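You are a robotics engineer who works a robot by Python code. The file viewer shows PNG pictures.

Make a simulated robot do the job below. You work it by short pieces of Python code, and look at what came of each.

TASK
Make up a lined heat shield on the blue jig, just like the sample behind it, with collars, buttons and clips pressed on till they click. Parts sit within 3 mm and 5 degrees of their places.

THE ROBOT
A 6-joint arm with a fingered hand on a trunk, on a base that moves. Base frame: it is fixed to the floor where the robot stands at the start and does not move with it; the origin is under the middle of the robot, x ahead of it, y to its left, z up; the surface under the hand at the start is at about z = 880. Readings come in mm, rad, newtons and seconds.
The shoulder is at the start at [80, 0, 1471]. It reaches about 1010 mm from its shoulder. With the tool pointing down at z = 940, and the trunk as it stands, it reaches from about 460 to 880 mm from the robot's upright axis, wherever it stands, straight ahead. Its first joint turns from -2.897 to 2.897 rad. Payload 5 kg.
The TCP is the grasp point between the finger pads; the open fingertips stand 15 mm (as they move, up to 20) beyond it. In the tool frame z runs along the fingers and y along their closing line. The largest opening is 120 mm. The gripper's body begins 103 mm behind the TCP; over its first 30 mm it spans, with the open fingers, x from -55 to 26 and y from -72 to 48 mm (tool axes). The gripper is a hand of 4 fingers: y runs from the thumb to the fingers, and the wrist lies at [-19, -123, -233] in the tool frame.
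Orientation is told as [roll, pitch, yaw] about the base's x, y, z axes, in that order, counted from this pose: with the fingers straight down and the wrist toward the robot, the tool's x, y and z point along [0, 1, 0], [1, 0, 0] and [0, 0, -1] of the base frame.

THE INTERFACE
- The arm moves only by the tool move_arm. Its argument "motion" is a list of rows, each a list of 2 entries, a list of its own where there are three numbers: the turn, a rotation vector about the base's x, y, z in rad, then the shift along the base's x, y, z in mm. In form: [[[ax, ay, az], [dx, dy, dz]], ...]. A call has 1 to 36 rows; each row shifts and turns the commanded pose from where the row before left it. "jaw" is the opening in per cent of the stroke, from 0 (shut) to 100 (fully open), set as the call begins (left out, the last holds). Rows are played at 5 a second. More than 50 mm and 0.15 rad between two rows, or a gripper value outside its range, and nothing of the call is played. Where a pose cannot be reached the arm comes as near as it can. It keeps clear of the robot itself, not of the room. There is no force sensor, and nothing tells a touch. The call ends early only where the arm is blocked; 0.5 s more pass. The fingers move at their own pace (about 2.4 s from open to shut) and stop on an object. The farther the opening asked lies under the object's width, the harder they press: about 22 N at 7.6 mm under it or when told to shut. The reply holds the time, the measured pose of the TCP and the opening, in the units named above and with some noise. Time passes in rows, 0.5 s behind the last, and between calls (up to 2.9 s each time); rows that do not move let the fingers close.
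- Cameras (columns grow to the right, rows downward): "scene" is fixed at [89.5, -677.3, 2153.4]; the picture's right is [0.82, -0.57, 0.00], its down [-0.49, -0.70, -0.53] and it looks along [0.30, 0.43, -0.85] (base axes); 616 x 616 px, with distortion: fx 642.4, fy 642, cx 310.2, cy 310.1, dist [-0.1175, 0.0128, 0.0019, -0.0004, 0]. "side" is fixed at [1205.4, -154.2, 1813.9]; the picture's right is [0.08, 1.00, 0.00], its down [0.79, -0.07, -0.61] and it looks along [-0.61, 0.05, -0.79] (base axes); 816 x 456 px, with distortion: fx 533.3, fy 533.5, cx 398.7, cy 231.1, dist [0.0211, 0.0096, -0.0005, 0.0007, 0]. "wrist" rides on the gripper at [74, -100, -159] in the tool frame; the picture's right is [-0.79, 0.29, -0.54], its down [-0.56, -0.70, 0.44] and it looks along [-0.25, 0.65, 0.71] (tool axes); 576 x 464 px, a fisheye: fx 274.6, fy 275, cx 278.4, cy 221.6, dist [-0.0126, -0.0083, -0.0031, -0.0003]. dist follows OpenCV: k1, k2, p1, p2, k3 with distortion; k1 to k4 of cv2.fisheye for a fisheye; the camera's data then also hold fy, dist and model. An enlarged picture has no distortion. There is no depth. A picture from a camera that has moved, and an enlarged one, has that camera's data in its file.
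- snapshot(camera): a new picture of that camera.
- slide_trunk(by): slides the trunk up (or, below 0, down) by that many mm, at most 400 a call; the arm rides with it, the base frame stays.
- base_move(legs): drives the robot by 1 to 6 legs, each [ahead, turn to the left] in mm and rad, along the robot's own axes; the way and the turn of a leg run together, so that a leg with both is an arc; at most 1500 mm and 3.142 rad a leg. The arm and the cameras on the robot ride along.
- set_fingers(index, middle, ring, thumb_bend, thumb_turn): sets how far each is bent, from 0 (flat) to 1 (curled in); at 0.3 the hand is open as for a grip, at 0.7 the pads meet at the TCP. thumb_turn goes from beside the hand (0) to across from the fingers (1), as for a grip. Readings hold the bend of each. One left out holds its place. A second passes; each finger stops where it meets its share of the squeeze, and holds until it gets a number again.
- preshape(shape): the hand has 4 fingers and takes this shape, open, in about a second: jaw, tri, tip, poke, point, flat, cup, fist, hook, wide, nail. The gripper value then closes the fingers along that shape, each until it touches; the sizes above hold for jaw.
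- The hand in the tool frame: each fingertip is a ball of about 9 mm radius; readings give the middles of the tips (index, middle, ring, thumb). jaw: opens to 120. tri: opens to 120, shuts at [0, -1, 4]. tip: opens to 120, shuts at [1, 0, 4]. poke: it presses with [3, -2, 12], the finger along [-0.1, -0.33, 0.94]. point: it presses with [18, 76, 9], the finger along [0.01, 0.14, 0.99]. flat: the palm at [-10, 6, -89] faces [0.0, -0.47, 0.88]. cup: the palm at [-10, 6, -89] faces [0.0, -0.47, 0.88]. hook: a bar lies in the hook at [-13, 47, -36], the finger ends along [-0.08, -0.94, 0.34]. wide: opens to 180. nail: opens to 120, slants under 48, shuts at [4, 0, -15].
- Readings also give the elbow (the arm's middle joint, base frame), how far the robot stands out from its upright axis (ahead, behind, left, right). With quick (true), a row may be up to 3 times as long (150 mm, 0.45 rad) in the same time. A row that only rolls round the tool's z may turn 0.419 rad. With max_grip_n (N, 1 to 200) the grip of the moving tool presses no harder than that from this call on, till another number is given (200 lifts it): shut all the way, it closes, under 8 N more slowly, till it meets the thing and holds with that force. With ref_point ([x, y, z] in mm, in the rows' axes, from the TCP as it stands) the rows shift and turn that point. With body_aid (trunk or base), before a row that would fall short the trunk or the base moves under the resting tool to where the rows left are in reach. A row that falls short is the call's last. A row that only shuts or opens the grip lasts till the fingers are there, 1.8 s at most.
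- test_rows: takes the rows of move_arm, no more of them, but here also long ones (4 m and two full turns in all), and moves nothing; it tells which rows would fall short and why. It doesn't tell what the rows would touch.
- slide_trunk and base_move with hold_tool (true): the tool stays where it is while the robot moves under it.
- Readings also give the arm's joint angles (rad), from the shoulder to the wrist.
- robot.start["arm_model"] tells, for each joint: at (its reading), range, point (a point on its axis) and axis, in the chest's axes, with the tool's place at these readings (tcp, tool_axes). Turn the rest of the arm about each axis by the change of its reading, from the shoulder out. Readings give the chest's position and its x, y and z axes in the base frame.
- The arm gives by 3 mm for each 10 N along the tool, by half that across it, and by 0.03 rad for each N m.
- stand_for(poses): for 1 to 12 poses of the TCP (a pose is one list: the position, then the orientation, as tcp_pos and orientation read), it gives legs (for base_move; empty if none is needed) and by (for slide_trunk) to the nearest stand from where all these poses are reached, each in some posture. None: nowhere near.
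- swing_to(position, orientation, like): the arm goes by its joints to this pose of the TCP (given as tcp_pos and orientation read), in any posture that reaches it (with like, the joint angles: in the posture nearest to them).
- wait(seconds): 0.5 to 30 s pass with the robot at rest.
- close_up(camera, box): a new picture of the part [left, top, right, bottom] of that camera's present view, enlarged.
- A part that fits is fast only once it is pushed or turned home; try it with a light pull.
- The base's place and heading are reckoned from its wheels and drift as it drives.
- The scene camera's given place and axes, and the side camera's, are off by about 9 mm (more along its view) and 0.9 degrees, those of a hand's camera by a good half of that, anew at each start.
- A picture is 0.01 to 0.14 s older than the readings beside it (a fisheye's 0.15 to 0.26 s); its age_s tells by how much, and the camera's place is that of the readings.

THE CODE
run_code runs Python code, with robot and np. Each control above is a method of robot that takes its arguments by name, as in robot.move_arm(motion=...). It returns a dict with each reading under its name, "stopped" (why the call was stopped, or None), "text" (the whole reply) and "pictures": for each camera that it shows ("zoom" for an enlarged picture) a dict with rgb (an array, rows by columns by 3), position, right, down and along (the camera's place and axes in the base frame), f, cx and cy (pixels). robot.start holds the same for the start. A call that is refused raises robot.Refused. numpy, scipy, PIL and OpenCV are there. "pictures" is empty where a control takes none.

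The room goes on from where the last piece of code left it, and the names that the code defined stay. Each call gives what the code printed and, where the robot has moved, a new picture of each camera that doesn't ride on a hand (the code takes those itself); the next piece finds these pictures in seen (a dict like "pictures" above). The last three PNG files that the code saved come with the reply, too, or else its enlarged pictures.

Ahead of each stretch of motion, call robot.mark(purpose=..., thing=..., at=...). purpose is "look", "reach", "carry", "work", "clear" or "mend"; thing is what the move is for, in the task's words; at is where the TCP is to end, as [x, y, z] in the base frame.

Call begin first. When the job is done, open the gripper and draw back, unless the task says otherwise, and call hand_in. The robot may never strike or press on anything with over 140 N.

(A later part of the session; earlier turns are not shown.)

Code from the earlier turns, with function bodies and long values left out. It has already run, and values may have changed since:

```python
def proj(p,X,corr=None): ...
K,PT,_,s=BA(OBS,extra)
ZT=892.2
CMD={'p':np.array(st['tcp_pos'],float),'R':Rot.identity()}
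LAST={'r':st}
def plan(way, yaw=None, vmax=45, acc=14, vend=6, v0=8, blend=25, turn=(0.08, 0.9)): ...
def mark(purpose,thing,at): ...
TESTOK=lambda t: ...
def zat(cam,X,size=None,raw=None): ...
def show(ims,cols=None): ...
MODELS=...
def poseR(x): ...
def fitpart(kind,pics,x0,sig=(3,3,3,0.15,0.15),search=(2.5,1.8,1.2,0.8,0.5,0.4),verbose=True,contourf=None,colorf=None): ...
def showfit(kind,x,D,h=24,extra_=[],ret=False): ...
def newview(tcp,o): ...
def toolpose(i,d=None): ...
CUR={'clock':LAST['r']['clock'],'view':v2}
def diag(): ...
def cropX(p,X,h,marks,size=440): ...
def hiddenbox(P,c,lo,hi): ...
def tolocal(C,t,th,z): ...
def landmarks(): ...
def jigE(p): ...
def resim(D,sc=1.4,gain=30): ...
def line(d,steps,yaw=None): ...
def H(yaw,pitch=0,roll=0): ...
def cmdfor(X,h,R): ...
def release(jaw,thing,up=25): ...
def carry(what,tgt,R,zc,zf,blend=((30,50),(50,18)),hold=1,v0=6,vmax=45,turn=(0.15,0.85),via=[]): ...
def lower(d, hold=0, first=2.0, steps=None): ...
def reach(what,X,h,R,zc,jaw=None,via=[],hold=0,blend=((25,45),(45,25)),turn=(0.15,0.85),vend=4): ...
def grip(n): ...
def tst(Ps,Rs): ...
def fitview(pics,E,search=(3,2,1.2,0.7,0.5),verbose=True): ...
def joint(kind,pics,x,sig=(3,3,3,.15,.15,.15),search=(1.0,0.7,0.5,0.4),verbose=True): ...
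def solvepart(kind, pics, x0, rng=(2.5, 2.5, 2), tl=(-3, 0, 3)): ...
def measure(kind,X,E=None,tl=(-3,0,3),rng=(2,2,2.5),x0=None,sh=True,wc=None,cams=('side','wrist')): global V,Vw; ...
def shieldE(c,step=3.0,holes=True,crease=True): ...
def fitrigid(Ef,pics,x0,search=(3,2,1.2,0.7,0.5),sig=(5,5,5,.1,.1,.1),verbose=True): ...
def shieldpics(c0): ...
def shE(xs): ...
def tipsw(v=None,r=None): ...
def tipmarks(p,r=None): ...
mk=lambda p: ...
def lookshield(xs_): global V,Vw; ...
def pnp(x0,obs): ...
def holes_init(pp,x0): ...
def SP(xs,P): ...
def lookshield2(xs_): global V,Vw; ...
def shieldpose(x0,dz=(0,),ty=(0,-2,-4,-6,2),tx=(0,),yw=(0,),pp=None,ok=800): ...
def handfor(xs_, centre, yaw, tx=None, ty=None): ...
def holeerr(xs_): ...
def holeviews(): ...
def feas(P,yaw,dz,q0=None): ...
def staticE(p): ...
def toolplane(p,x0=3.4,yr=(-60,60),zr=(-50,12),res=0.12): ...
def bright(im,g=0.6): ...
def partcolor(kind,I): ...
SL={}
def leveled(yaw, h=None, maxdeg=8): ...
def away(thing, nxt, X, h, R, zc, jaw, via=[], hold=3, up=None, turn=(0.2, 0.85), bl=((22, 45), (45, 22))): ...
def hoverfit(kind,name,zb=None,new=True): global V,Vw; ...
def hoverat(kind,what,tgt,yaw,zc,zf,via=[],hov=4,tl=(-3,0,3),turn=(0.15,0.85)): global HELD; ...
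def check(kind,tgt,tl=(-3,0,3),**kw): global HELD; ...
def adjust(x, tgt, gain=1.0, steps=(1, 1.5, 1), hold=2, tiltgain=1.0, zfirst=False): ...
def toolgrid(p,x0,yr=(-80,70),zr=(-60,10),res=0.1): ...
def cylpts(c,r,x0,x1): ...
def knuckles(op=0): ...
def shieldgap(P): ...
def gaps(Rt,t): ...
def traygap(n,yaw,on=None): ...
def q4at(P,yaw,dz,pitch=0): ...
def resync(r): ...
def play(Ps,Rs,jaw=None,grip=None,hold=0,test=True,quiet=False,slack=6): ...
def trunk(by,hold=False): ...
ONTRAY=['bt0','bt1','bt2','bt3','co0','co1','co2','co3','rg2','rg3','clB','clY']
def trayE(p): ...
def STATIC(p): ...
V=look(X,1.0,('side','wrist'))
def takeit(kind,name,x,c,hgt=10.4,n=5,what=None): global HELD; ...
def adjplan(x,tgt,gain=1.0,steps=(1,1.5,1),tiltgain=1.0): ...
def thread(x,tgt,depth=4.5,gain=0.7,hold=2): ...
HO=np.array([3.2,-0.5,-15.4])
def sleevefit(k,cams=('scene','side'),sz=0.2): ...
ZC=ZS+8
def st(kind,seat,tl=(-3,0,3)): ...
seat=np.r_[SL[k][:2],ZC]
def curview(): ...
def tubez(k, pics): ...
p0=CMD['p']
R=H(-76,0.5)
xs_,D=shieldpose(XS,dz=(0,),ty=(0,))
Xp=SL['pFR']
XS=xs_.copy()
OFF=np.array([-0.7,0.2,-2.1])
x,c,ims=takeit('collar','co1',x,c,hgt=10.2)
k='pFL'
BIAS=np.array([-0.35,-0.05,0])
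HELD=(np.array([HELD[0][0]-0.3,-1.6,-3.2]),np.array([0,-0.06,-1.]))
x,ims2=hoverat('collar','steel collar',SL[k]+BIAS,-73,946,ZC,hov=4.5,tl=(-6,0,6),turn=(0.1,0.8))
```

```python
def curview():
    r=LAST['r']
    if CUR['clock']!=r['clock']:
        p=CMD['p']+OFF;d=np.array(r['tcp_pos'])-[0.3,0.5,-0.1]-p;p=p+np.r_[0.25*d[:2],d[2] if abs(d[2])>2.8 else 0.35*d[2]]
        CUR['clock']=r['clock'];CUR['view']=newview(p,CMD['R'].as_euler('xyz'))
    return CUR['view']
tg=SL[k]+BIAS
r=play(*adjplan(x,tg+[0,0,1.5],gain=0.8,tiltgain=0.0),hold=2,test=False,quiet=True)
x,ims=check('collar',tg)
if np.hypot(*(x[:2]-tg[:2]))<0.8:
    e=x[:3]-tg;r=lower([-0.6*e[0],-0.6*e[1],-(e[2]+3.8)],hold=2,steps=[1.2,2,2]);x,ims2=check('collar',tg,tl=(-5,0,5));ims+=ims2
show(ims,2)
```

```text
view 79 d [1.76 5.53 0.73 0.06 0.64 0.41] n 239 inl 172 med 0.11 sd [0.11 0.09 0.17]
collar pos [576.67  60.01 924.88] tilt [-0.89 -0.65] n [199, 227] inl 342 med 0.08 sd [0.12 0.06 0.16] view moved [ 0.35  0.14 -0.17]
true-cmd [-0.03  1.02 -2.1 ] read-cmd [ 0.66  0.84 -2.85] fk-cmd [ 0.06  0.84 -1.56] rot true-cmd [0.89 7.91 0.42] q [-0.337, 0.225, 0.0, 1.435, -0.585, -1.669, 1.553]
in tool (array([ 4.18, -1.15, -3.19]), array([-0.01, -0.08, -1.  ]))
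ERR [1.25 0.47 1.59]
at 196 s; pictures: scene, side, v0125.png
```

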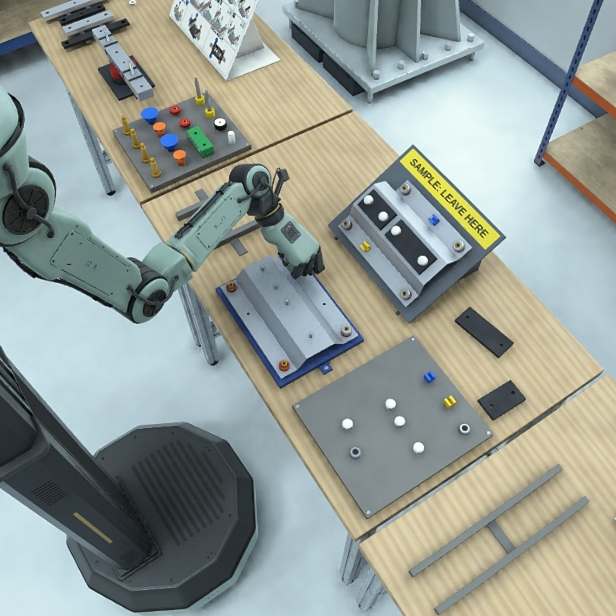

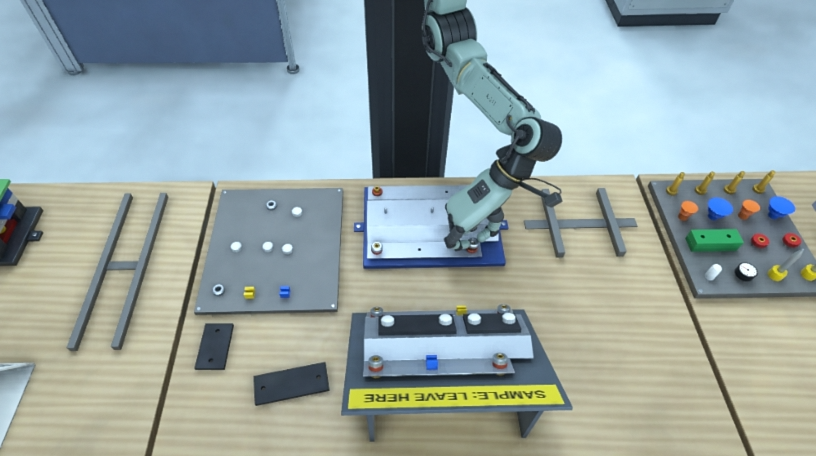

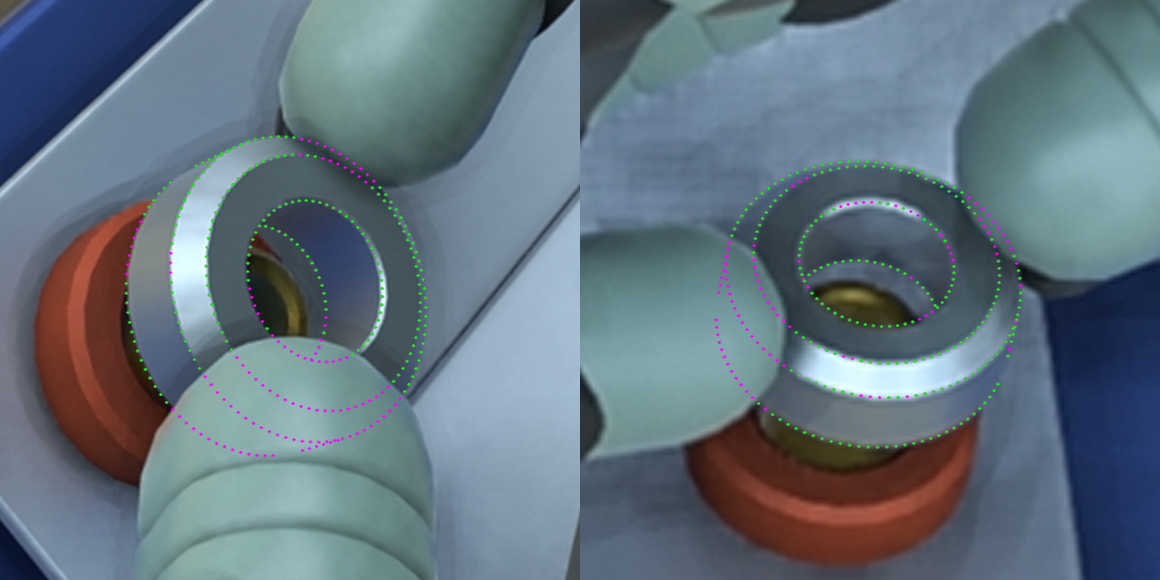

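```python
e=x[:3]-tg;p0=CMD['p'];d=np.r_[-1.0*e[:2],0]
r=play([p0+d+[0,0,-0.3],p0+d+[0,0,-1.5],p0+d+[0,0,-3.4],p0+d+[0,0,-5.3]],[CMD['R']]*4,hold=2,test=False);x,ims=check('collar',tg,tl=(-5,0,5));show(ims)
```

```text
t 197.5 stop None tcp [572.1, 58.2, 917.3] meas-cmd [ 0.41  1.81 -1.15] ori [-0.004, 0.063, -1.275] w 17.0 chestz 1558.9
   tips [[4.5, 16.2, -15.0], [-10.6, -2.7, -66.3], [-32.8, -5.8, -75.4], [4.0, -19.9, -17.1]] bend [0.73, 1.0, 1.0, 0.48, 1.0]
view 80 d [ 1.72  5.89  0.81 -0.37  0.41  0.97] n 232 inl 165 med 0.12 sd [0.11 0.1  0.19]
collar pos [575.36  59.73 920.56] tilt [-0.38 -2.21] n [194, 213] inl 310 med 0.11 sd [0.12 0.07 0.16] view moved [ 0.61  0.2  -0.39]
true-cmd [-0.26  1.09 -1.16] read-cmd [ 0.41  1.81 -1.15] fk-cmd [-1.42  1.22 -1.66] rot true-cmd [ 0.05 10.02  0.4 ] q [-0.339, 0.22, 0.0, 1.426, -0.585, -1.66, 1.56]
in tool (array([ 4.38, -1.21, -3.23]), array([-0.04, -0.08, -1.  ]))
ERR [-0.06  0.19 -2.73]
at 198 s; pictures: scene, side, v0126.png
```

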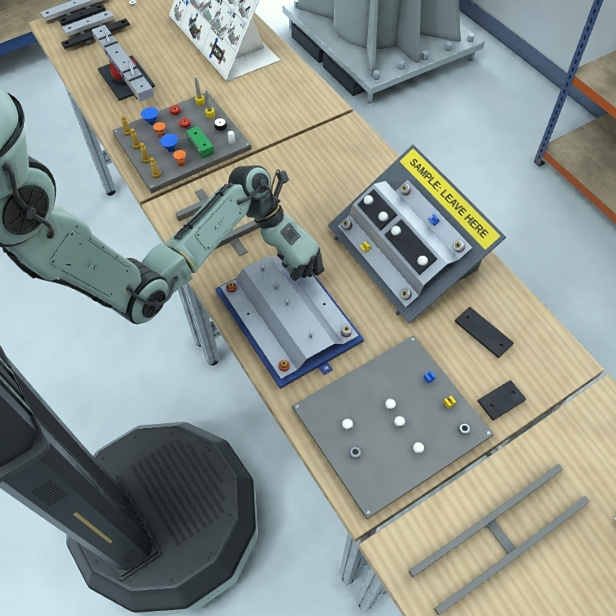

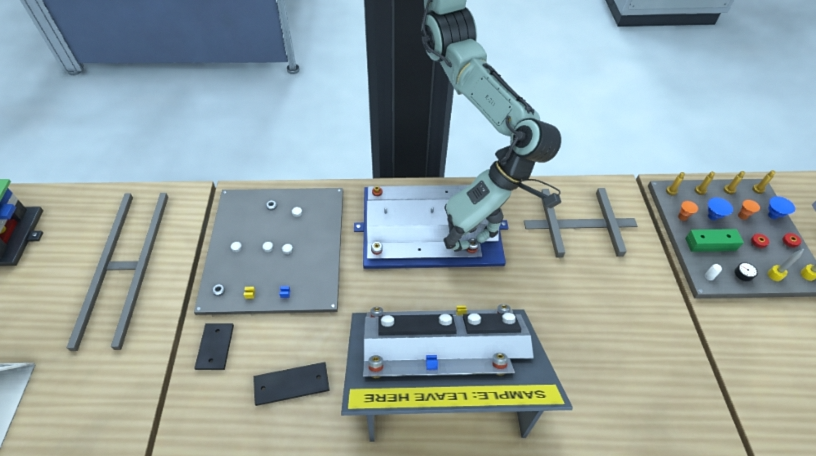

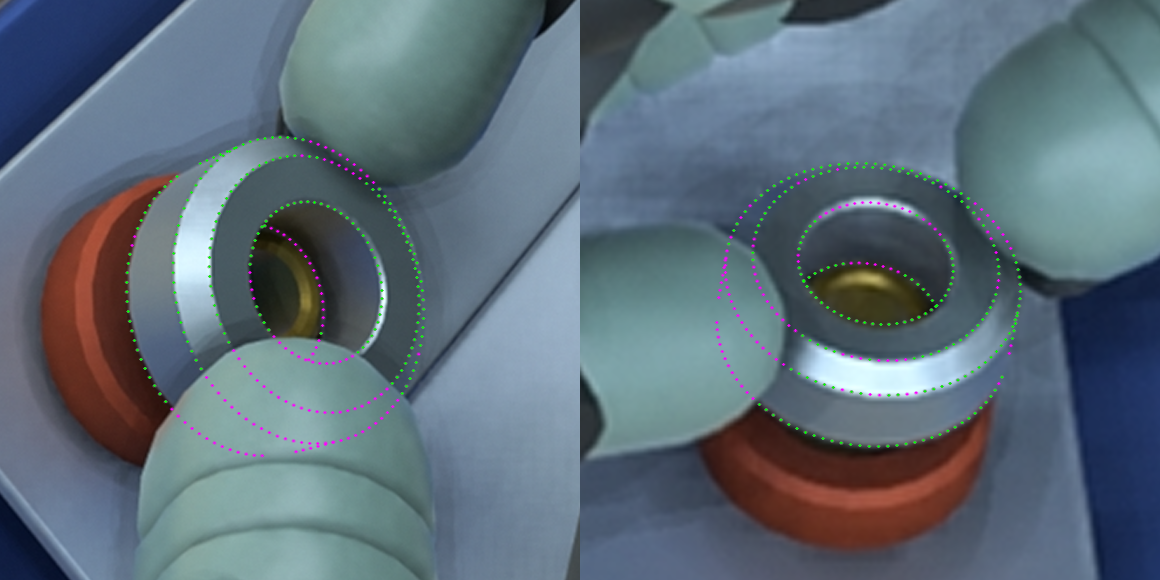

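```python
seat=np.r_[tg[:2],ZC];mark('work','steel collar',CMD['p']+[0,0,-6.4])
r=lower([0,0,-4.5],hold=1,steps=[2,2.5]);x,ims=st('collar',seat)
def press(kind,seat,x,over=6.5,n=10):
    Rt,t=toolpose(curview());pre=max(0,t[2]-CMD['p'][2]-OFF[2]);d=(x[2]-seat[2])+over-pre;p0=CMD['p'];N=int(np.ceil(d/2.5))
    play([p0+[0,0,-d*(i+1)/N] for i in range(N)],[CMD['R']]*N,jaw=0,grip=n,hold=1,test=False);return st(kind,seat)
if x[2]-ZC<3.0:
    x,ims2=press('collar',seat,x);ims+=ims2
show(ims,2)
```

```text
t 198.2 stop None tcp [572.6, 57.6, 912.3] meas-cmd [ 0.91  1.21 -1.65] ori [-0.004, 0.063, -1.275] w 17.0 chestz 1558.9
   tips [[4.5, 16.2, -15.0], [-10.6, -2.7, -66.3], [-32.8, -5.8, -75.4], [4.0, -19.9, -17.1]] bend [0.73, 1.0, 1.0, 0.48, 1.0]
view 81 d [ 1.69  4.63  0.78 -0.23  0.55  2.27] n 220 inl 157 med 0.12 sd [0.11 0.1  0.21]
collar pos [575.6   59.53 916.78] tilt [-0.99 -0.68] n [190, 200] inl 319 med 0.1 sd [0.12 0.08 0.17] view moved [ 0.77  0.22 -0.53]
true-cmd [ 0.17  1.1  -0.17] read-cmd [ 0.91  1.21 -1.65] fk-cmd [-0.59  0.85 -1.15] rot true-cmd [-0.24  9.02  0.18] q [-0.337, 0.222, 0.0, 1.412, -0.583, -1.649, 1.567]
in tool (array([ 4.15, -1.05, -2.97]), array([-0.01, -0.08, -1.  ]))
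ERR [ 0.19 -0.01  2.63]
>>> gap to seat 2.63 hand dz 1.93 tips [4.5, 16.2, -15.0] [4.0, -19.9, -17.1]
t 199.1 stop None tcp [572.5, 57.3, 908.5] meas-cmd [0.81 0.91 1.75] ori [0.004, 0.064, -1.273] w 17.7 chestz 1559.6
   tips [[4.1, 15.7, -15.0], [-10.4, -2.7, -69.0], [-32.8, -4.9, -77.6], [2.7, -20.0, -17.2]] bend [0.73, 1.0, 1.0, 0.48, 1.0]
view 82 d [ 2.94  1.6  -0.99  0.35  0.7   2.02] n 201 inl 147 med 0.1 sd [0.12 0.11 0.22]
collar pos [575.54  59.57 914.37] tilt [-0.68 -0.58] n [194, 210] inl 349 med 0.08 sd [0.12 0.07 0.17] view moved [ 0.4   0.15 -0.26]
true-cmd [0.35 1.1  3.6 ] read-cmd [0.81 0.91 1.75] fk-cmd [0.56 1.08 3.83] rot true-cmd [ 2.07  3.62 -1.29] q [-0.337, 0.222, 0.0, 1.403, -0.583, -1.637, 1.576]
in tool (array([ 3.93, -1.23, -3.96]), array([-0.01, -0.08, -1.  ]))
ERR [0.12 0.03 0.23]
>>> gap to seat 0.23 hand dz 5.70 tips [4.1, 15.7, -15.0] [2.7, -20.0, -17.2]
at 199 s; pictures: scene, side, v0127.png
```

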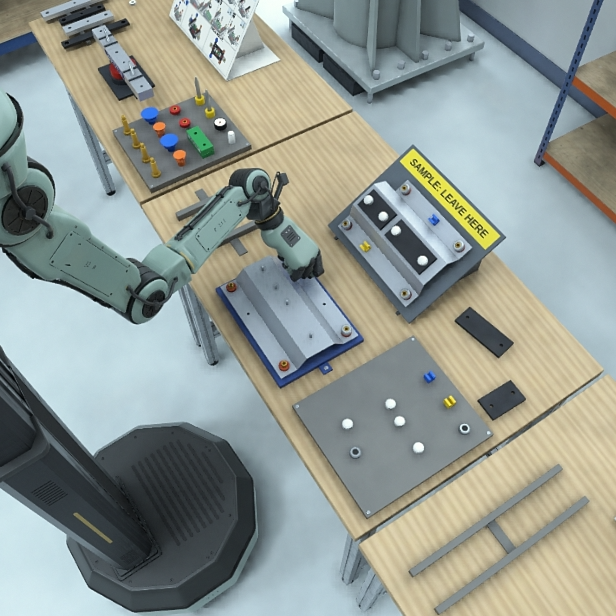

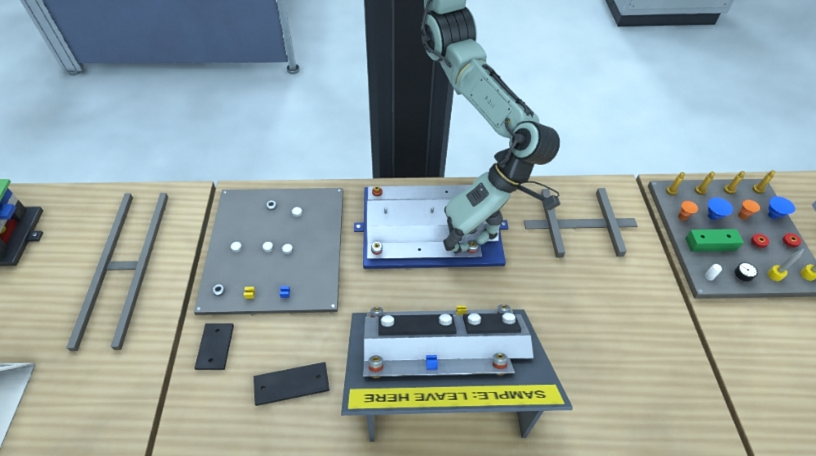

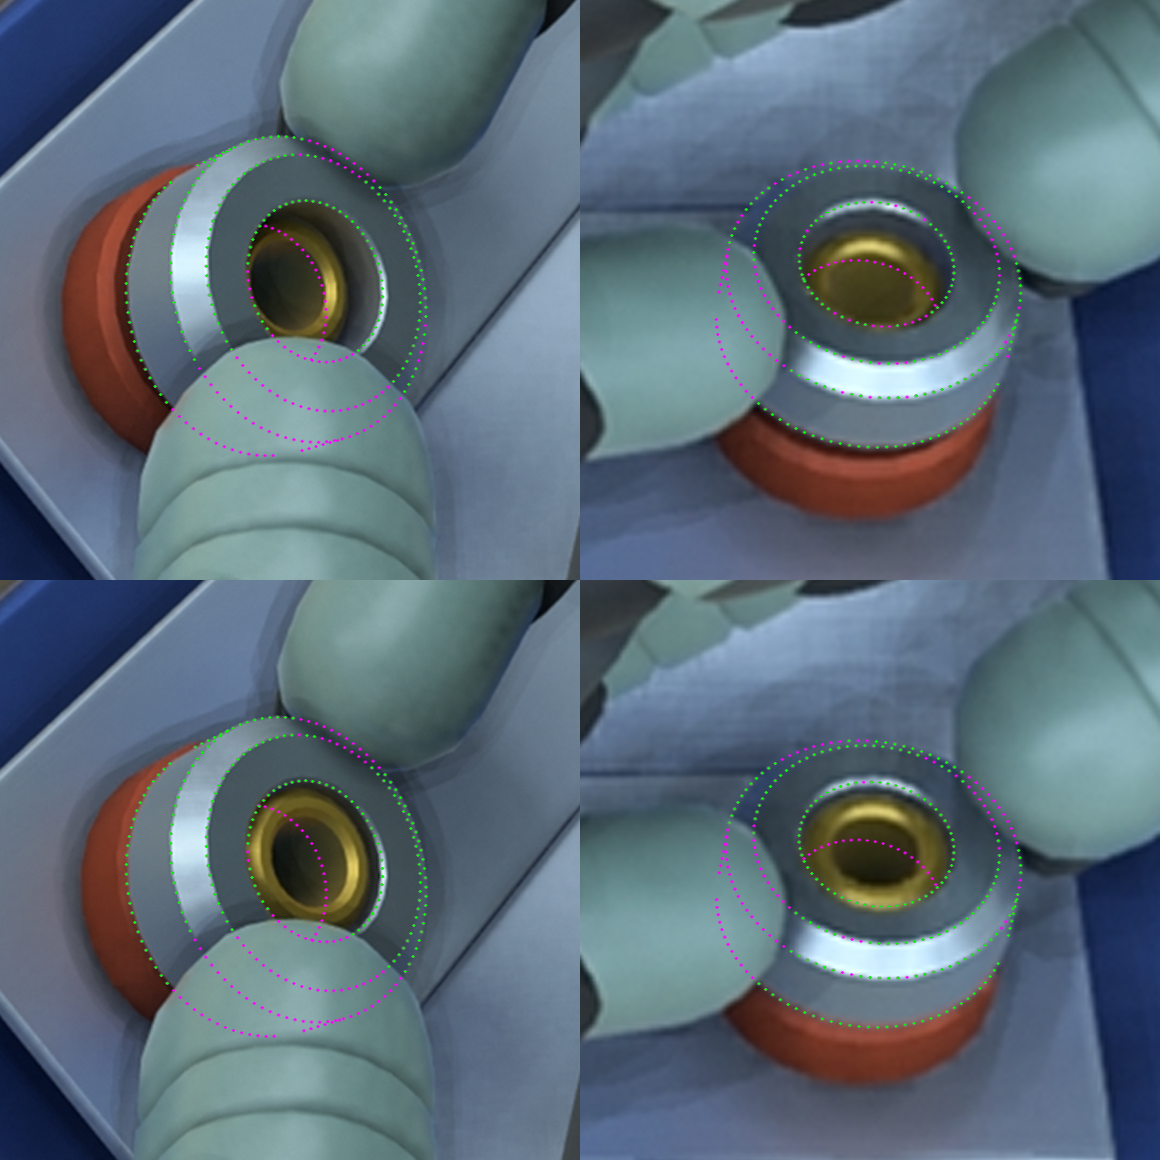

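```python
def pull(kind,seat,lift=4.3,n=5):
    Rt,t=toolpose(curview());d=(t[2]-CMD['p'][2]-OFF[2])+lift;p0=CMD['p']
    play([p0+[0,0,d*u] for u in(0.3,0.6,0.85,1)],[CMD['R']]*4,jaw=0,grip=n,hold=2,test=False,slack=12);return st(kind,seat)
x,ims=pull('collar',seat);print('sleeve',tubez(k,[V['side'],V['wrist']]));show(ims)
```

```text
t 200.8 stop None tcp [571.4, 58.4, 914.5] meas-cmd [-0.29  2.01 -2.26] ori [-0.004, 0.062, -1.274] w 14.5 chestz 1559.0
   tips [[3.8, 14.9, -14.0], [-10.6, -4.0, -65.8], [-32.2, -6.9, -74.1], [3.4, -20.3, -16.3]] bend [0.73, 0.99, 1.0, 0.48, 1.0]
view 83 d [ 0.28  4.92 -1.09  0.59 -0.3  -0.65] n 217 inl 152 med 0.13 sd [0.11 0.1  0.2 ]
collar pos [575.66  60.2  915.78] tilt [ 0.22 -0.67] n [199, 219] inl 337 med 0.08 sd [0.12 0.07 0.17] view moved [0.03 0.08 0.02]
true-cmd [-0.05  0.31 -2.75] read-cmd [-0.29  2.01 -2.26] fk-cmd [-0.35  0.48 -1.95] rot true-cmd [ 0.28  5.11 -1.11] q [-0.337, 0.222, 0.0, 1.417, -0.585, -1.653, 1.564]
in tool (array([ 4.86, -2.29, -1.65]), array([-0.02, -0.06, -1.  ]))
ERR [0.24 0.66 1.63]
>>> gap to seat 1.63 hand dz -0.65 tips [3.8, 14.9, -14.0] [3.4, -20.3, -16.3]
sleeve (array([-0.35, -0.12,  0.16]), 87)
at 201 s; pictures: scene, side, v0128.png
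```

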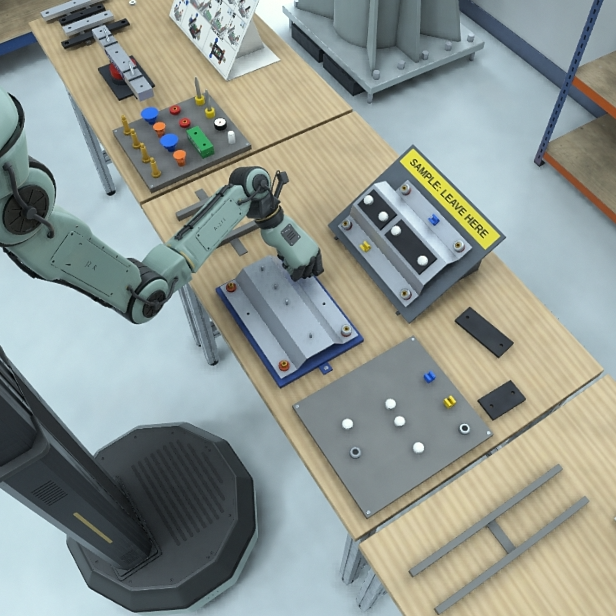

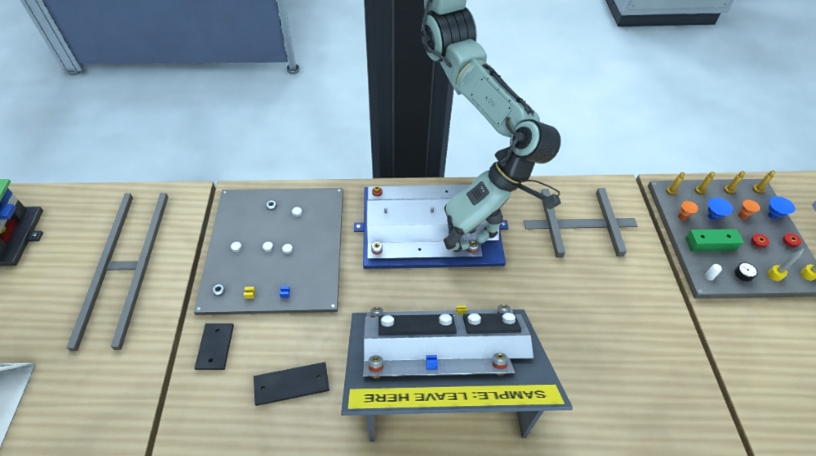

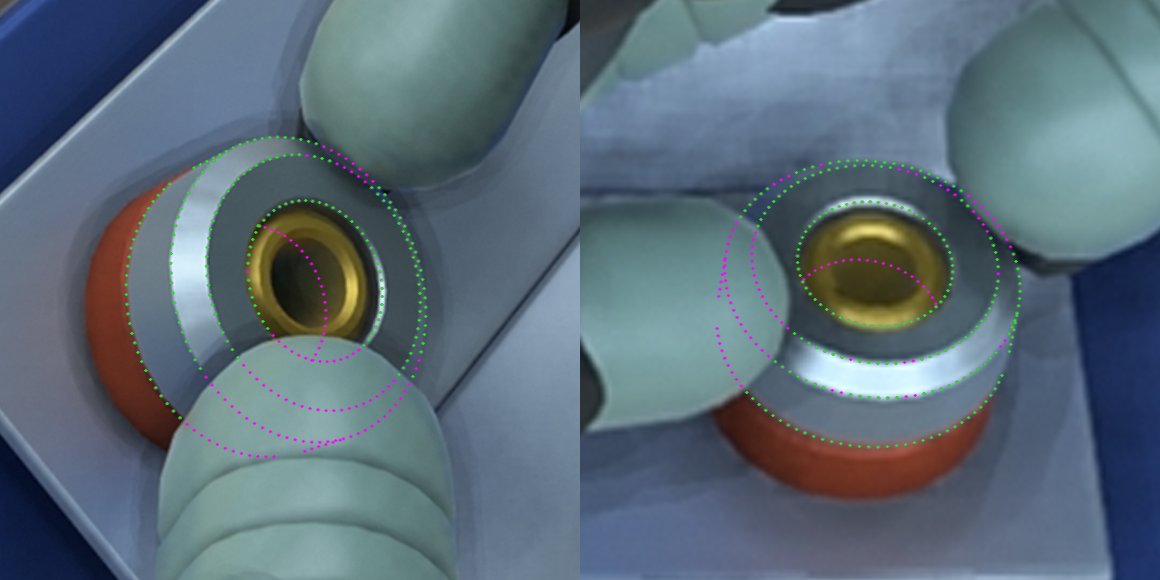

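```python
def mouth(x,pics,sh=False):
    out=[]
    for dz in np.arange(-3,0.6,0.5):
        x0=np.r_[x[:2],x[2]+9-29+dz,0,0]
        xx,D=fitpart('mouth',pics,x0,sig=(.25,.25,.3,.002,.002),search=(0.5,0.4),verbose=False,colorf=lambda I:partcolor('sleeve',I))
        r0=np.concatenate([((proj(p,P@poseR(xx).T+xx[:3])-q)*nn).sum(1)/ppm for p,P,q,nn,ppm in D]);out.append((np.exp(-0.5*(r0/0.15)**2).sum(),xx,D))
    print([(round(s),round(xx[2]+20-x[2],1)) for s,xx,D in out]);s,xx,D=max(out,key=lambda a:a[0]);print('mouth - collar top',xx[:3]+[0,0,20]-x[:3])
    return showfit('mouth',xx,D,h=12,ret=True)
show(mouth(x,[V['wrist'],V['side']]))
xs_,D=shieldpose(XS,dz=(0,),ty=(0,));print(xs_[:3]-XS[:3],np.degrees(xs_[3:]-XS[3:]),'corner rise',SP(xs_,(80,80,0))-SP(XS,(80,80,0)))
```

```text
[(51, np.float64(-3.1)), (40, np.float64(-2.3)), (62, np.float64(-1.8)), (63, np.float64(-1.5)), (88, np.float64(-0.4)), (104, np.float64(-0.3)), (102, np.float64(-0.2)), (102, np.float64(-0.2))]
mouth - collar top [ 0.01  0.01 -0.27]
pose [490.71 -15.69 906.54] [ 0.13 -0.17 -3.12] n [350, 319, 404] inl 783 med 0.14 sd [0.03 0.05 0.05] [0.03 0.03 0.02]
score 721
[-0.29  0.4   0.33] [ 0.15 -0.13  0.15] corner rise [-0.48  0.62  0.73]
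at 201 s; pictures: v0129.png
```

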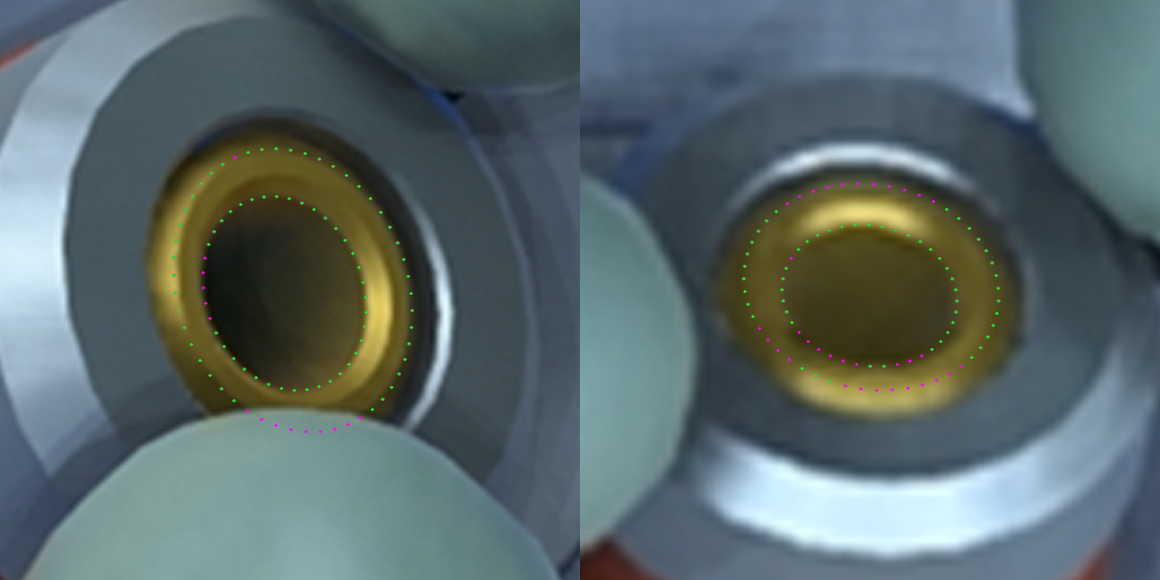

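```python
r=play(*line([0,0,-2.6],[1.5,1.1]),test=False,quiet=True)
R=H(-58,0.5);SKIP={'co3'}
r=away('steel collar','steel collar',np.r_[PT['co3'][:2],ZT+10.2+8],HO,R,945,27,turn=(0.3,0.85),bl=((18,40),(40,22)))
x,c,ims=hoverfit('collar','co3')
xs_,D=shieldpose(XS,dz=(0,),ty=(0,));print(xs_[:3]-XS[:3],np.degrees(xs_[3:]-XS[3:]))
Xp=SL['pFL'];show(ims+[cropX(zat(cam,Xp),Xp-[0,0,8],24,[],580) for cam in('side',)])
```

```text
view 84 d [ 1.65  0.54 -1.69  0.96  0.3   0.44] n 118 inl 99 med 0.08 sd [0.12 0.23 0.22]
collar pos [ 629.48 -462.29  892.18] tilt deg [ 0.02 -0.02] n [285] inl 225 med 0.08 sd [0.04 0.03 0.01] [0.11 0.11]
collar pos [ 629.47 -462.31  892.18] tilt [ 0.03 -0.04] n [250, 285] inl 449 med 0.08 sd [0.04 0.04 0.02] view moved [0.33 0.51 0.07]
true-cmd [ 0.84  1.17 -1.44] read-cmd [ 0.64  1.31 -1.78] fk-cmd [ 0.75  1.44 -1.53] rot true-cmd [0.93 2.28 0.14] q [0.67, 0.67, 0.0, 0.614, -0.311, -0.703, 0.522]
pinch - part [ 1.69  1.06 18.85] tips [4.1, 26.6, -14.5] [3.2, -26.8, -15.9]
pose [490.73 -15.81 906.2 ] [-0.02 -0.01 -3.12] n [183, 217, 533] inl 710 med 0.13 sd [0.03 0.05 0.05] [0.04 0.04 0.02]
score 630
[-0.26  0.29 -0.01] [0.   0.03 0.15]
at 207 s; pictures: scene, side, v0130.png
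```

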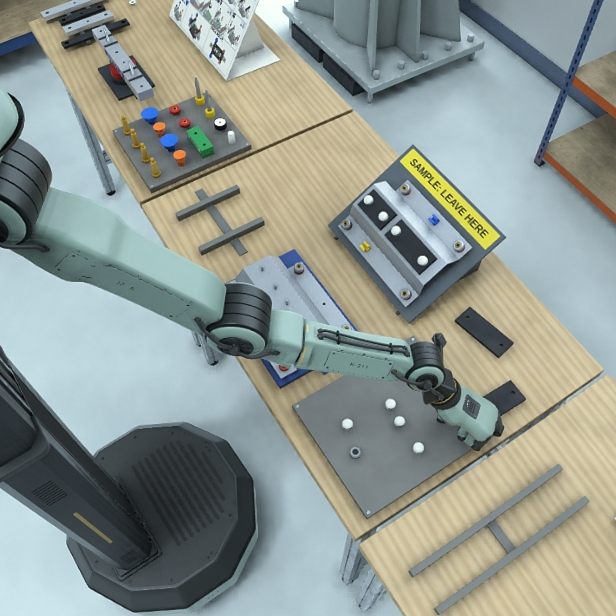

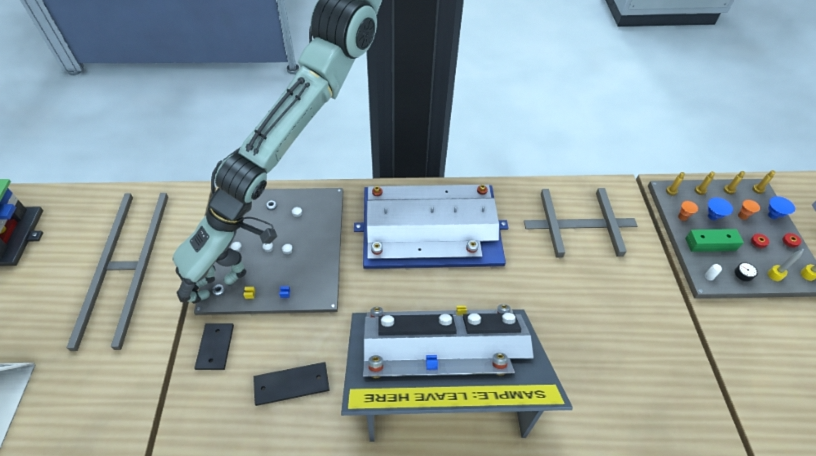

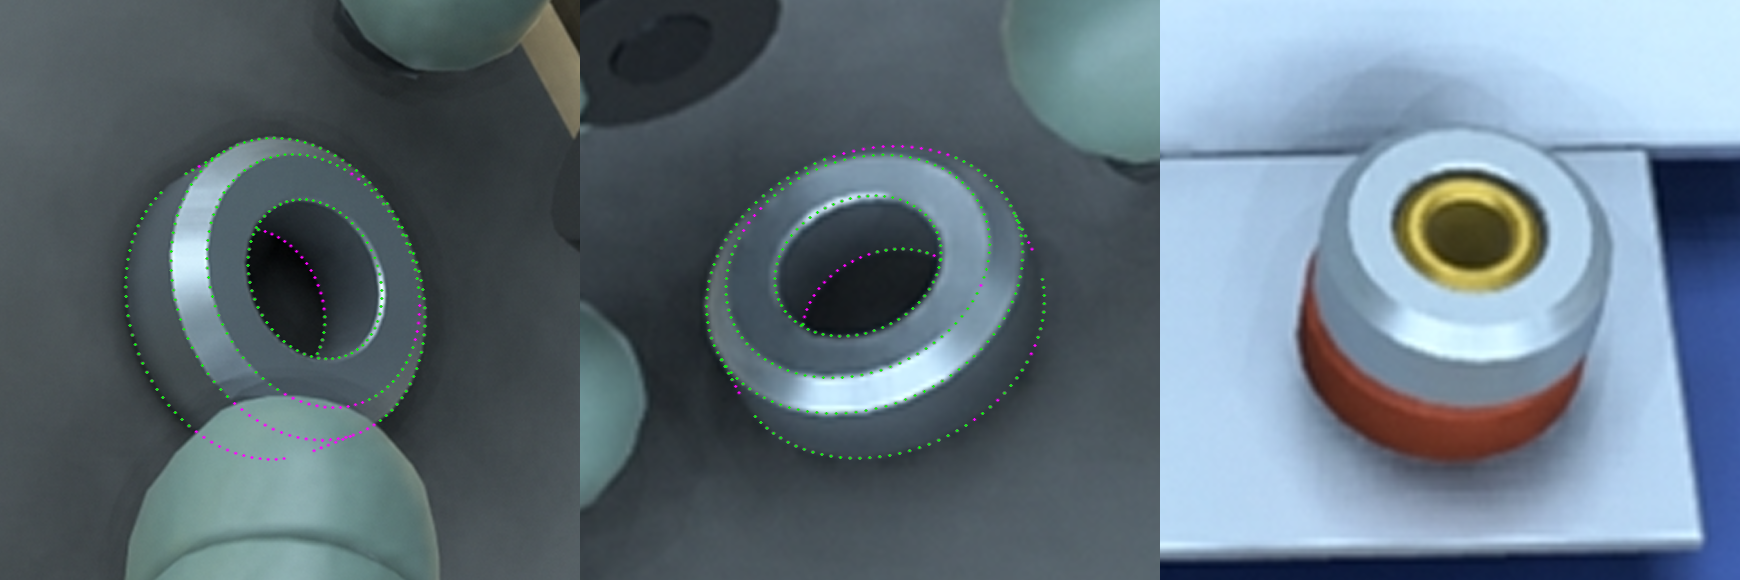

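```python
XS=xs_.copy()
x,c,ims=takeit('collar','co3',x,c,hgt=10.2);assert LAST['r']['width']<20
ONTRAY.remove('co3');SKIP=set()
k='pNL';SL[k],_=sleevefit(k,sz=0.05);tg=SL[k]+BIAS
HELD=(np.array([np.clip(HELD[0][0],2.5,4),-1.5,-3.2]),np.array([0,-0.065,-1.]))
R=leveled(-77);T=cmdfor(tg+[0,0,4.5],HELD[0],R);p0=CMD['p']
Ps,Rs=plan([[p0[0],p0[1],944],[430,-170,944],[T[0],T[1],940],T],R,blend=[(28,45),(90,90),(30,11)],v0=4,acc=12,vend=3,turn=(0.1,0.5));print(len(Ps),T,tst(Ps,Rs))
mark('carry','steel collar',T-[0,0,13.5])
r=play(Ps,Rs,hold=3)
x,ims2=check('collar',tg,tl=(-6,0,6));show(ims+ims2,2)
```

```text
down [-1.27 -0.79 -8.65]
t 208.8 stop None tcp [626.7, -463.7, 887.3] meas-cmd [ 0.21  1.5  -1.12] ori [0.002, 0.012, -1.015] w 33.0 chestz 1558.3
   tips [[2.7, 25.8, -15.1], [-10.8, -4.8, -56.2], [-33.3, -8.3, -66.3], [3.3, -26.6, -17.1]] bend [0.71, 0.93, 0.95, 0.48, 1.0]
view 85 d [ 2.05  1.55 -0.12  0.83  0.2   0.39] n 122 inl 100 med 0.09 sd [0.1  0.21 0.21]
collar pos [ 629.47 -462.3   892.18] tilt deg [ 0.02 -0.02] n [274] inl 224 med 0.08 sd [0.04 0.03 0.01] [0.11 0.11]
collar pos [ 629.46 -462.31  892.18] tilt [ 0.02 -0.03] n [282, 272] inl 475 med 0.07 sd [0.04 0.04 0.02] view moved [0.15 0.18 0.1 ]
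true-cmd [ 0.44  0.79 -1.24] read-cmd [ 0.21  1.5  -1.12] fk-cmd [-0.51  1.09 -2.19] rot true-cmd [1.96 1.73 0.6 ] q [0.674, 0.689, 0.0, 0.548, -0.326, -0.658, 0.539]
pinch - part [ 0.01 -0.13 10.41] tips [2.7, 25.8, -15.1] [3.3, -26.6, -17.1]
tool err [-0.06  0.12 -0.21]
t 210.3 stop None tcp [626.4, -463.6, 887.2] meas-cmd [-0.09  1.6  -1.22] ori [0.002, 0.015, -1.013] w 17.0 chestz 1558.3
   tips [[5.1, 16.0, -14.9], [-10.6, -4.9, -61.9], [-33.0, -7.7, -70.9], [3.6, -20.5, -17.2]] bend [0.73, 0.96, 0.98, 0.48, 1.0]
view 86 d [ 2.26  1.64 -0.69  0.62  0.3  -0.1 ] n 115 inl 95 med 0.08 sd [0.11 0.22 0.21]
collar pos [ 629.01 -461.03  891.84] tilt [-0.24 -0.04] n [202, 217] inl 353 med 0.08 sd [0.13 0.09 0.2 ] view moved [ 0.15  0.38 -0.07]
true-cmd [ 0.15  1.11 -1.92] read-cmd [-0.09  1.6  -1.22] fk-cmd [-1.11  1.57 -3.05] rot true-cmd [1.97 3.04 0.5 ] q [0.674, 0.689, 0.0, 0.546, -0.326, -0.658, 0.539]
in tool (array([ 3.62, -1.4 , -5.32]), array([ 0.  , -0.02, -1.  ]))
[[ 639.57 -475.09    9.02]
 [ 615.53 -466.14   56.29]
 [ 595.13 -475.73   65.36]
 [ 618.96 -444.96   11.76]]
tube pos [418.31 108.99 894.28] tilt deg [-0.  0.] n [0, 111] inl 92 med 0.07 sd [0.09 0.08 0.05] [0.11 0.11]
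pNL [418.31 109.   923.28] change [-0.05  0.03 -0.03]
20 [415.42 106.67 926.59] every row is in reach
t 215.3 stop None tcp [417.1, 110.0, 925.0] meas-cmd [ 1.68  3.33 -1.59] ori [0.002, 0.067, -1.34] w 15.7 chestz 1558.3
   tips [[5.1, 16.0, -14.9], [-10.5, -4.1, -66.8], [-33.1, -6.4, -75.3], [3.6, -20.5, -17.2]] bend [0.73, 1.0, 1.0, 0.48, 1.0]
view 87 d [ 3.81  0.37  4.81 -0.06  1.03 -0.48] n 304 inl 239 med 0.1 sd [0.09 0.19 0.34]
collar pos [419.92 111.87 928.67] tilt [-2.13 -2.95] n [197, 200] inl 330 med 0.07 sd [0.14 0.07 0.16] view moved [0.   0.15 0.15]
true-cmd [-0.23  2.04 -2.22] read-cmd [ 1.68  3.33 -1.59] fk-cmd [-0.3   2.49 -2.47] rot true-cmd [4.11 0.65 4.79] q [-0.621, -0.052, 0.0, 1.78, -0.567, -1.913, 1.817]
in tool (array([ 5.33, -2.28, -4.15]), array([-0.04, -0.12, -0.99]))
ERR [1.95 2.93 5.39]
at 215 s; pictures: scene, side, v0131.png
```

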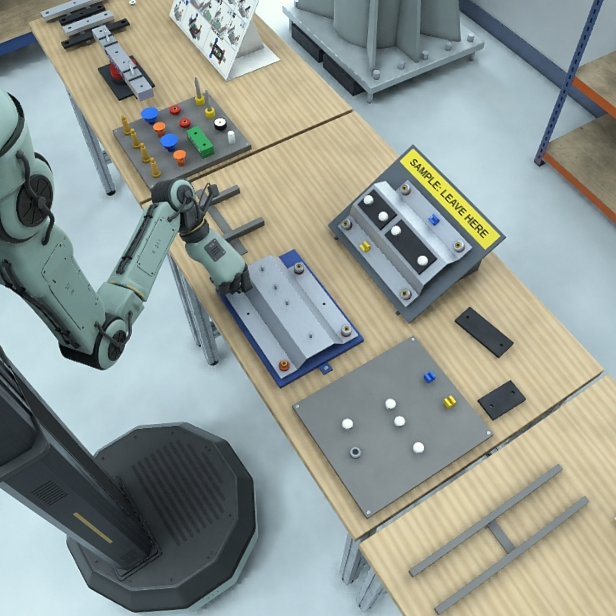

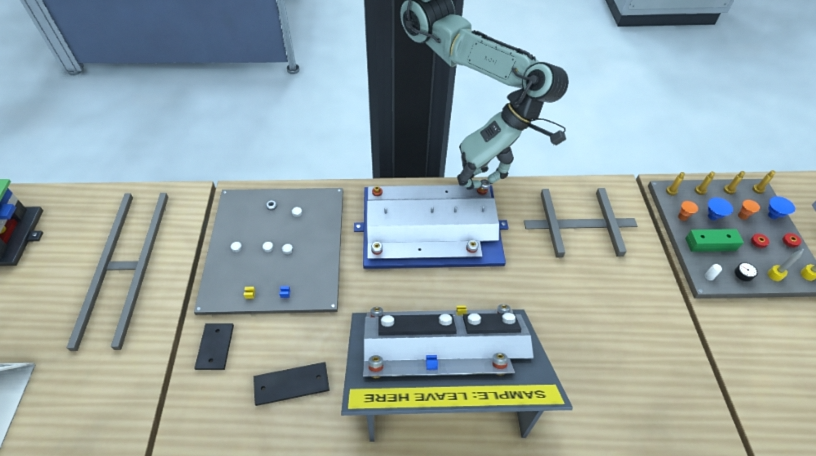

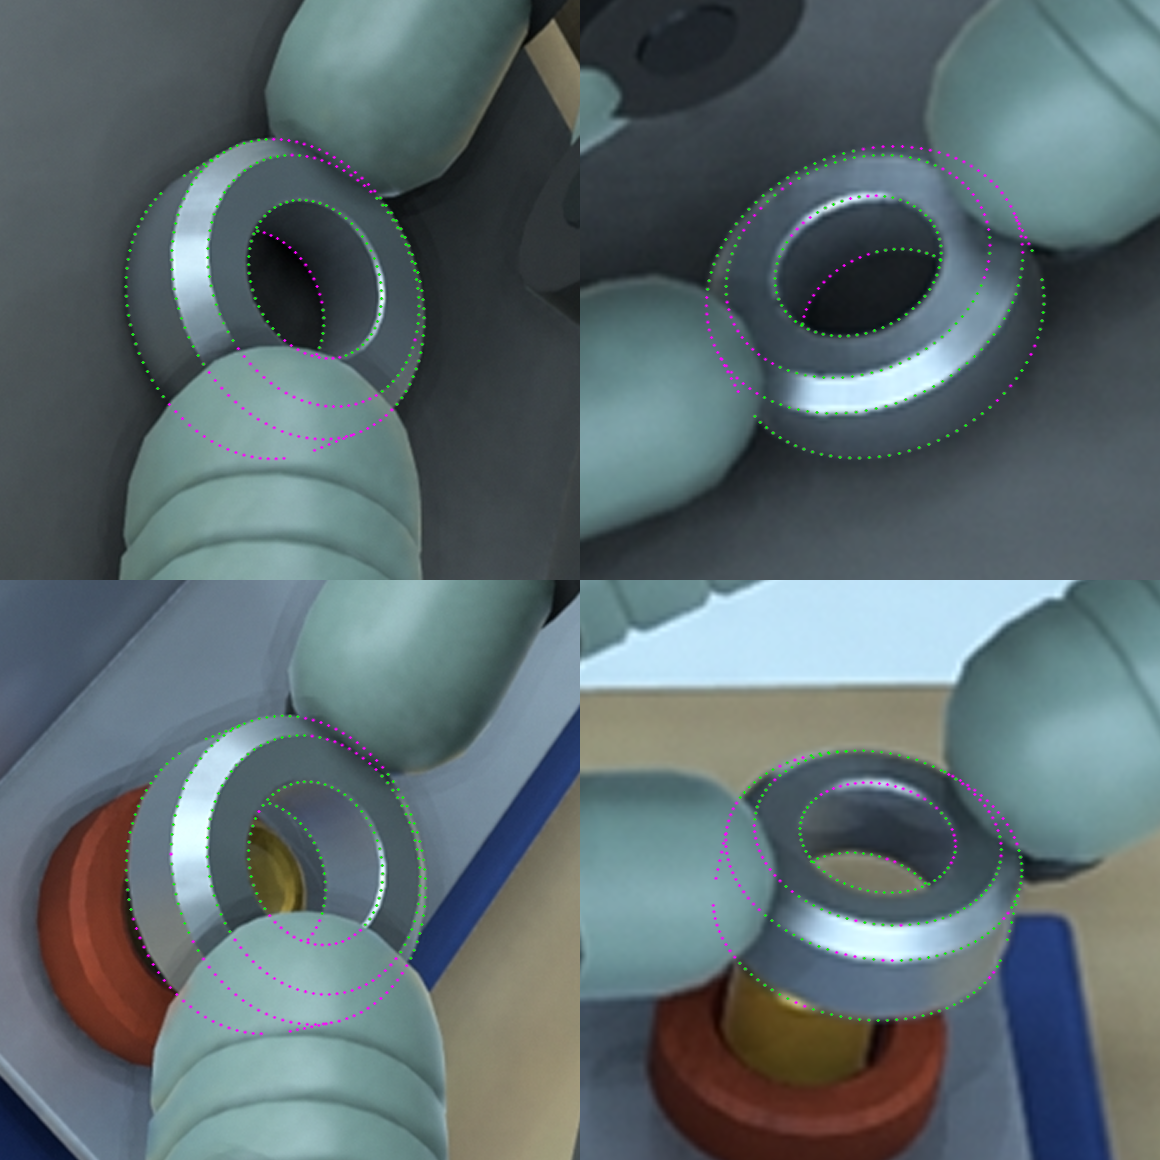

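```python
Ps,Rs=adjplan(x,tg+[0,0,1.6],gain=0.88,tiltgain=0.85);t_=tst(Ps+[Ps[-1]-[0,0,15]],Rs+[Rs[-1]]);print(t_);assert TESTOK(t_)
r=play(Ps,Rs,hold=2,test=False,quiet=True)
x,ims=check('collar',tg)
def thread2(kind,x,tg,depth=3.8,gain=0.85):
    e=x[:3]-tg;p0=CMD['p'];d=np.r_[-gain*e[:2],0];L=e[2]+depth
    play([p0+d+[0,0,-z] for z in(min(0.4,max(e[2]-0.8,0)),0.3*L,0.65*L,L)],[CMD['R']]*4,hold=2,test=False);return check(kind,tg,tl=(-5,0,5))
if np.hypot(*(x[:2]-tg[:2]))<1.5 and np.degrees(np.hypot(x[3],x[4]))<2.5:
    x,ims2=thread2('collar',x,tg);ims+=ims2
show(ims,2)
```

```text
every row is in reach
view 88 d [ 5.36  2.52 -3.05  0.9   1.05 -1.04] n 294 inl 233 med 0.11 sd [0.08 0.17 0.31]
collar pos [418.02 108.74 925.13] tilt [-1.29 -1.12] n [212, 222] inl 349 med 0.08 sd [0.14 0.07 0.16] view moved [-0.43  0.04  1.29]
true-cmd [-0.11  1.48 -1.47] read-cmd [ 0.08  1.47 -1.11] fk-cmd [-0.66  1.43 -2.  ] rot true-cmd [ 8.45  5.66 -1.68] q [-0.579, -0.047, 0.0, 1.78, -0.52, -1.922, 1.78]
in tool (array([ 5.02, -2.35, -3.64]), array([-0.05, -0.14, -0.99]))
ERR [ 0.06 -0.21  1.84]
t 218.3 stop None tcp [414.1, 105.5, 915.6] meas-cmd [ 0.63  1.09 -1.67] ori [-0.038, 0.111, -1.352] w 14.6 chestz 1558.3
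   tips [[4.7, 14.4, -14.8], [-10.5, -4.1, -66.8], [-33.1, -6.4, -75.3], [2.8, -20.1, -15.7]] bend [0.73, 1.0, 1.0, 0.48, 1.0]
view 89 d [ 5.25  2.72 -3.12  0.3   0.36 -0.17] n 289 inl 233 med 0.11 sd [0.08 0.18 0.32]
collar pos [418.14 108.72 919.4 ] tilt [-1.3  -1.66] n [195, 216] inl 339 med 0.08 sd [0.14 0.07 0.16] view moved [0.02 0.19 0.11]
true-cmd [-0.12  0.85 -1.98] read-cmd [ 0.63  1.09 -1.67] fk-cmd [-0.11  1.53 -1.5 ] rot true-cmd [ 5.46  2.86 -3.24] q [-0.579, -0.047, 0.0, 1.765, -0.517, -1.908, 1.791]
in tool (array([ 5.28, -2.78, -4.02]), array([-0.06, -0.14, -0.99]))
ERR [ 0.18 -0.22 -3.88]
at 218 s; pictures: scene, side, v0132.png
```

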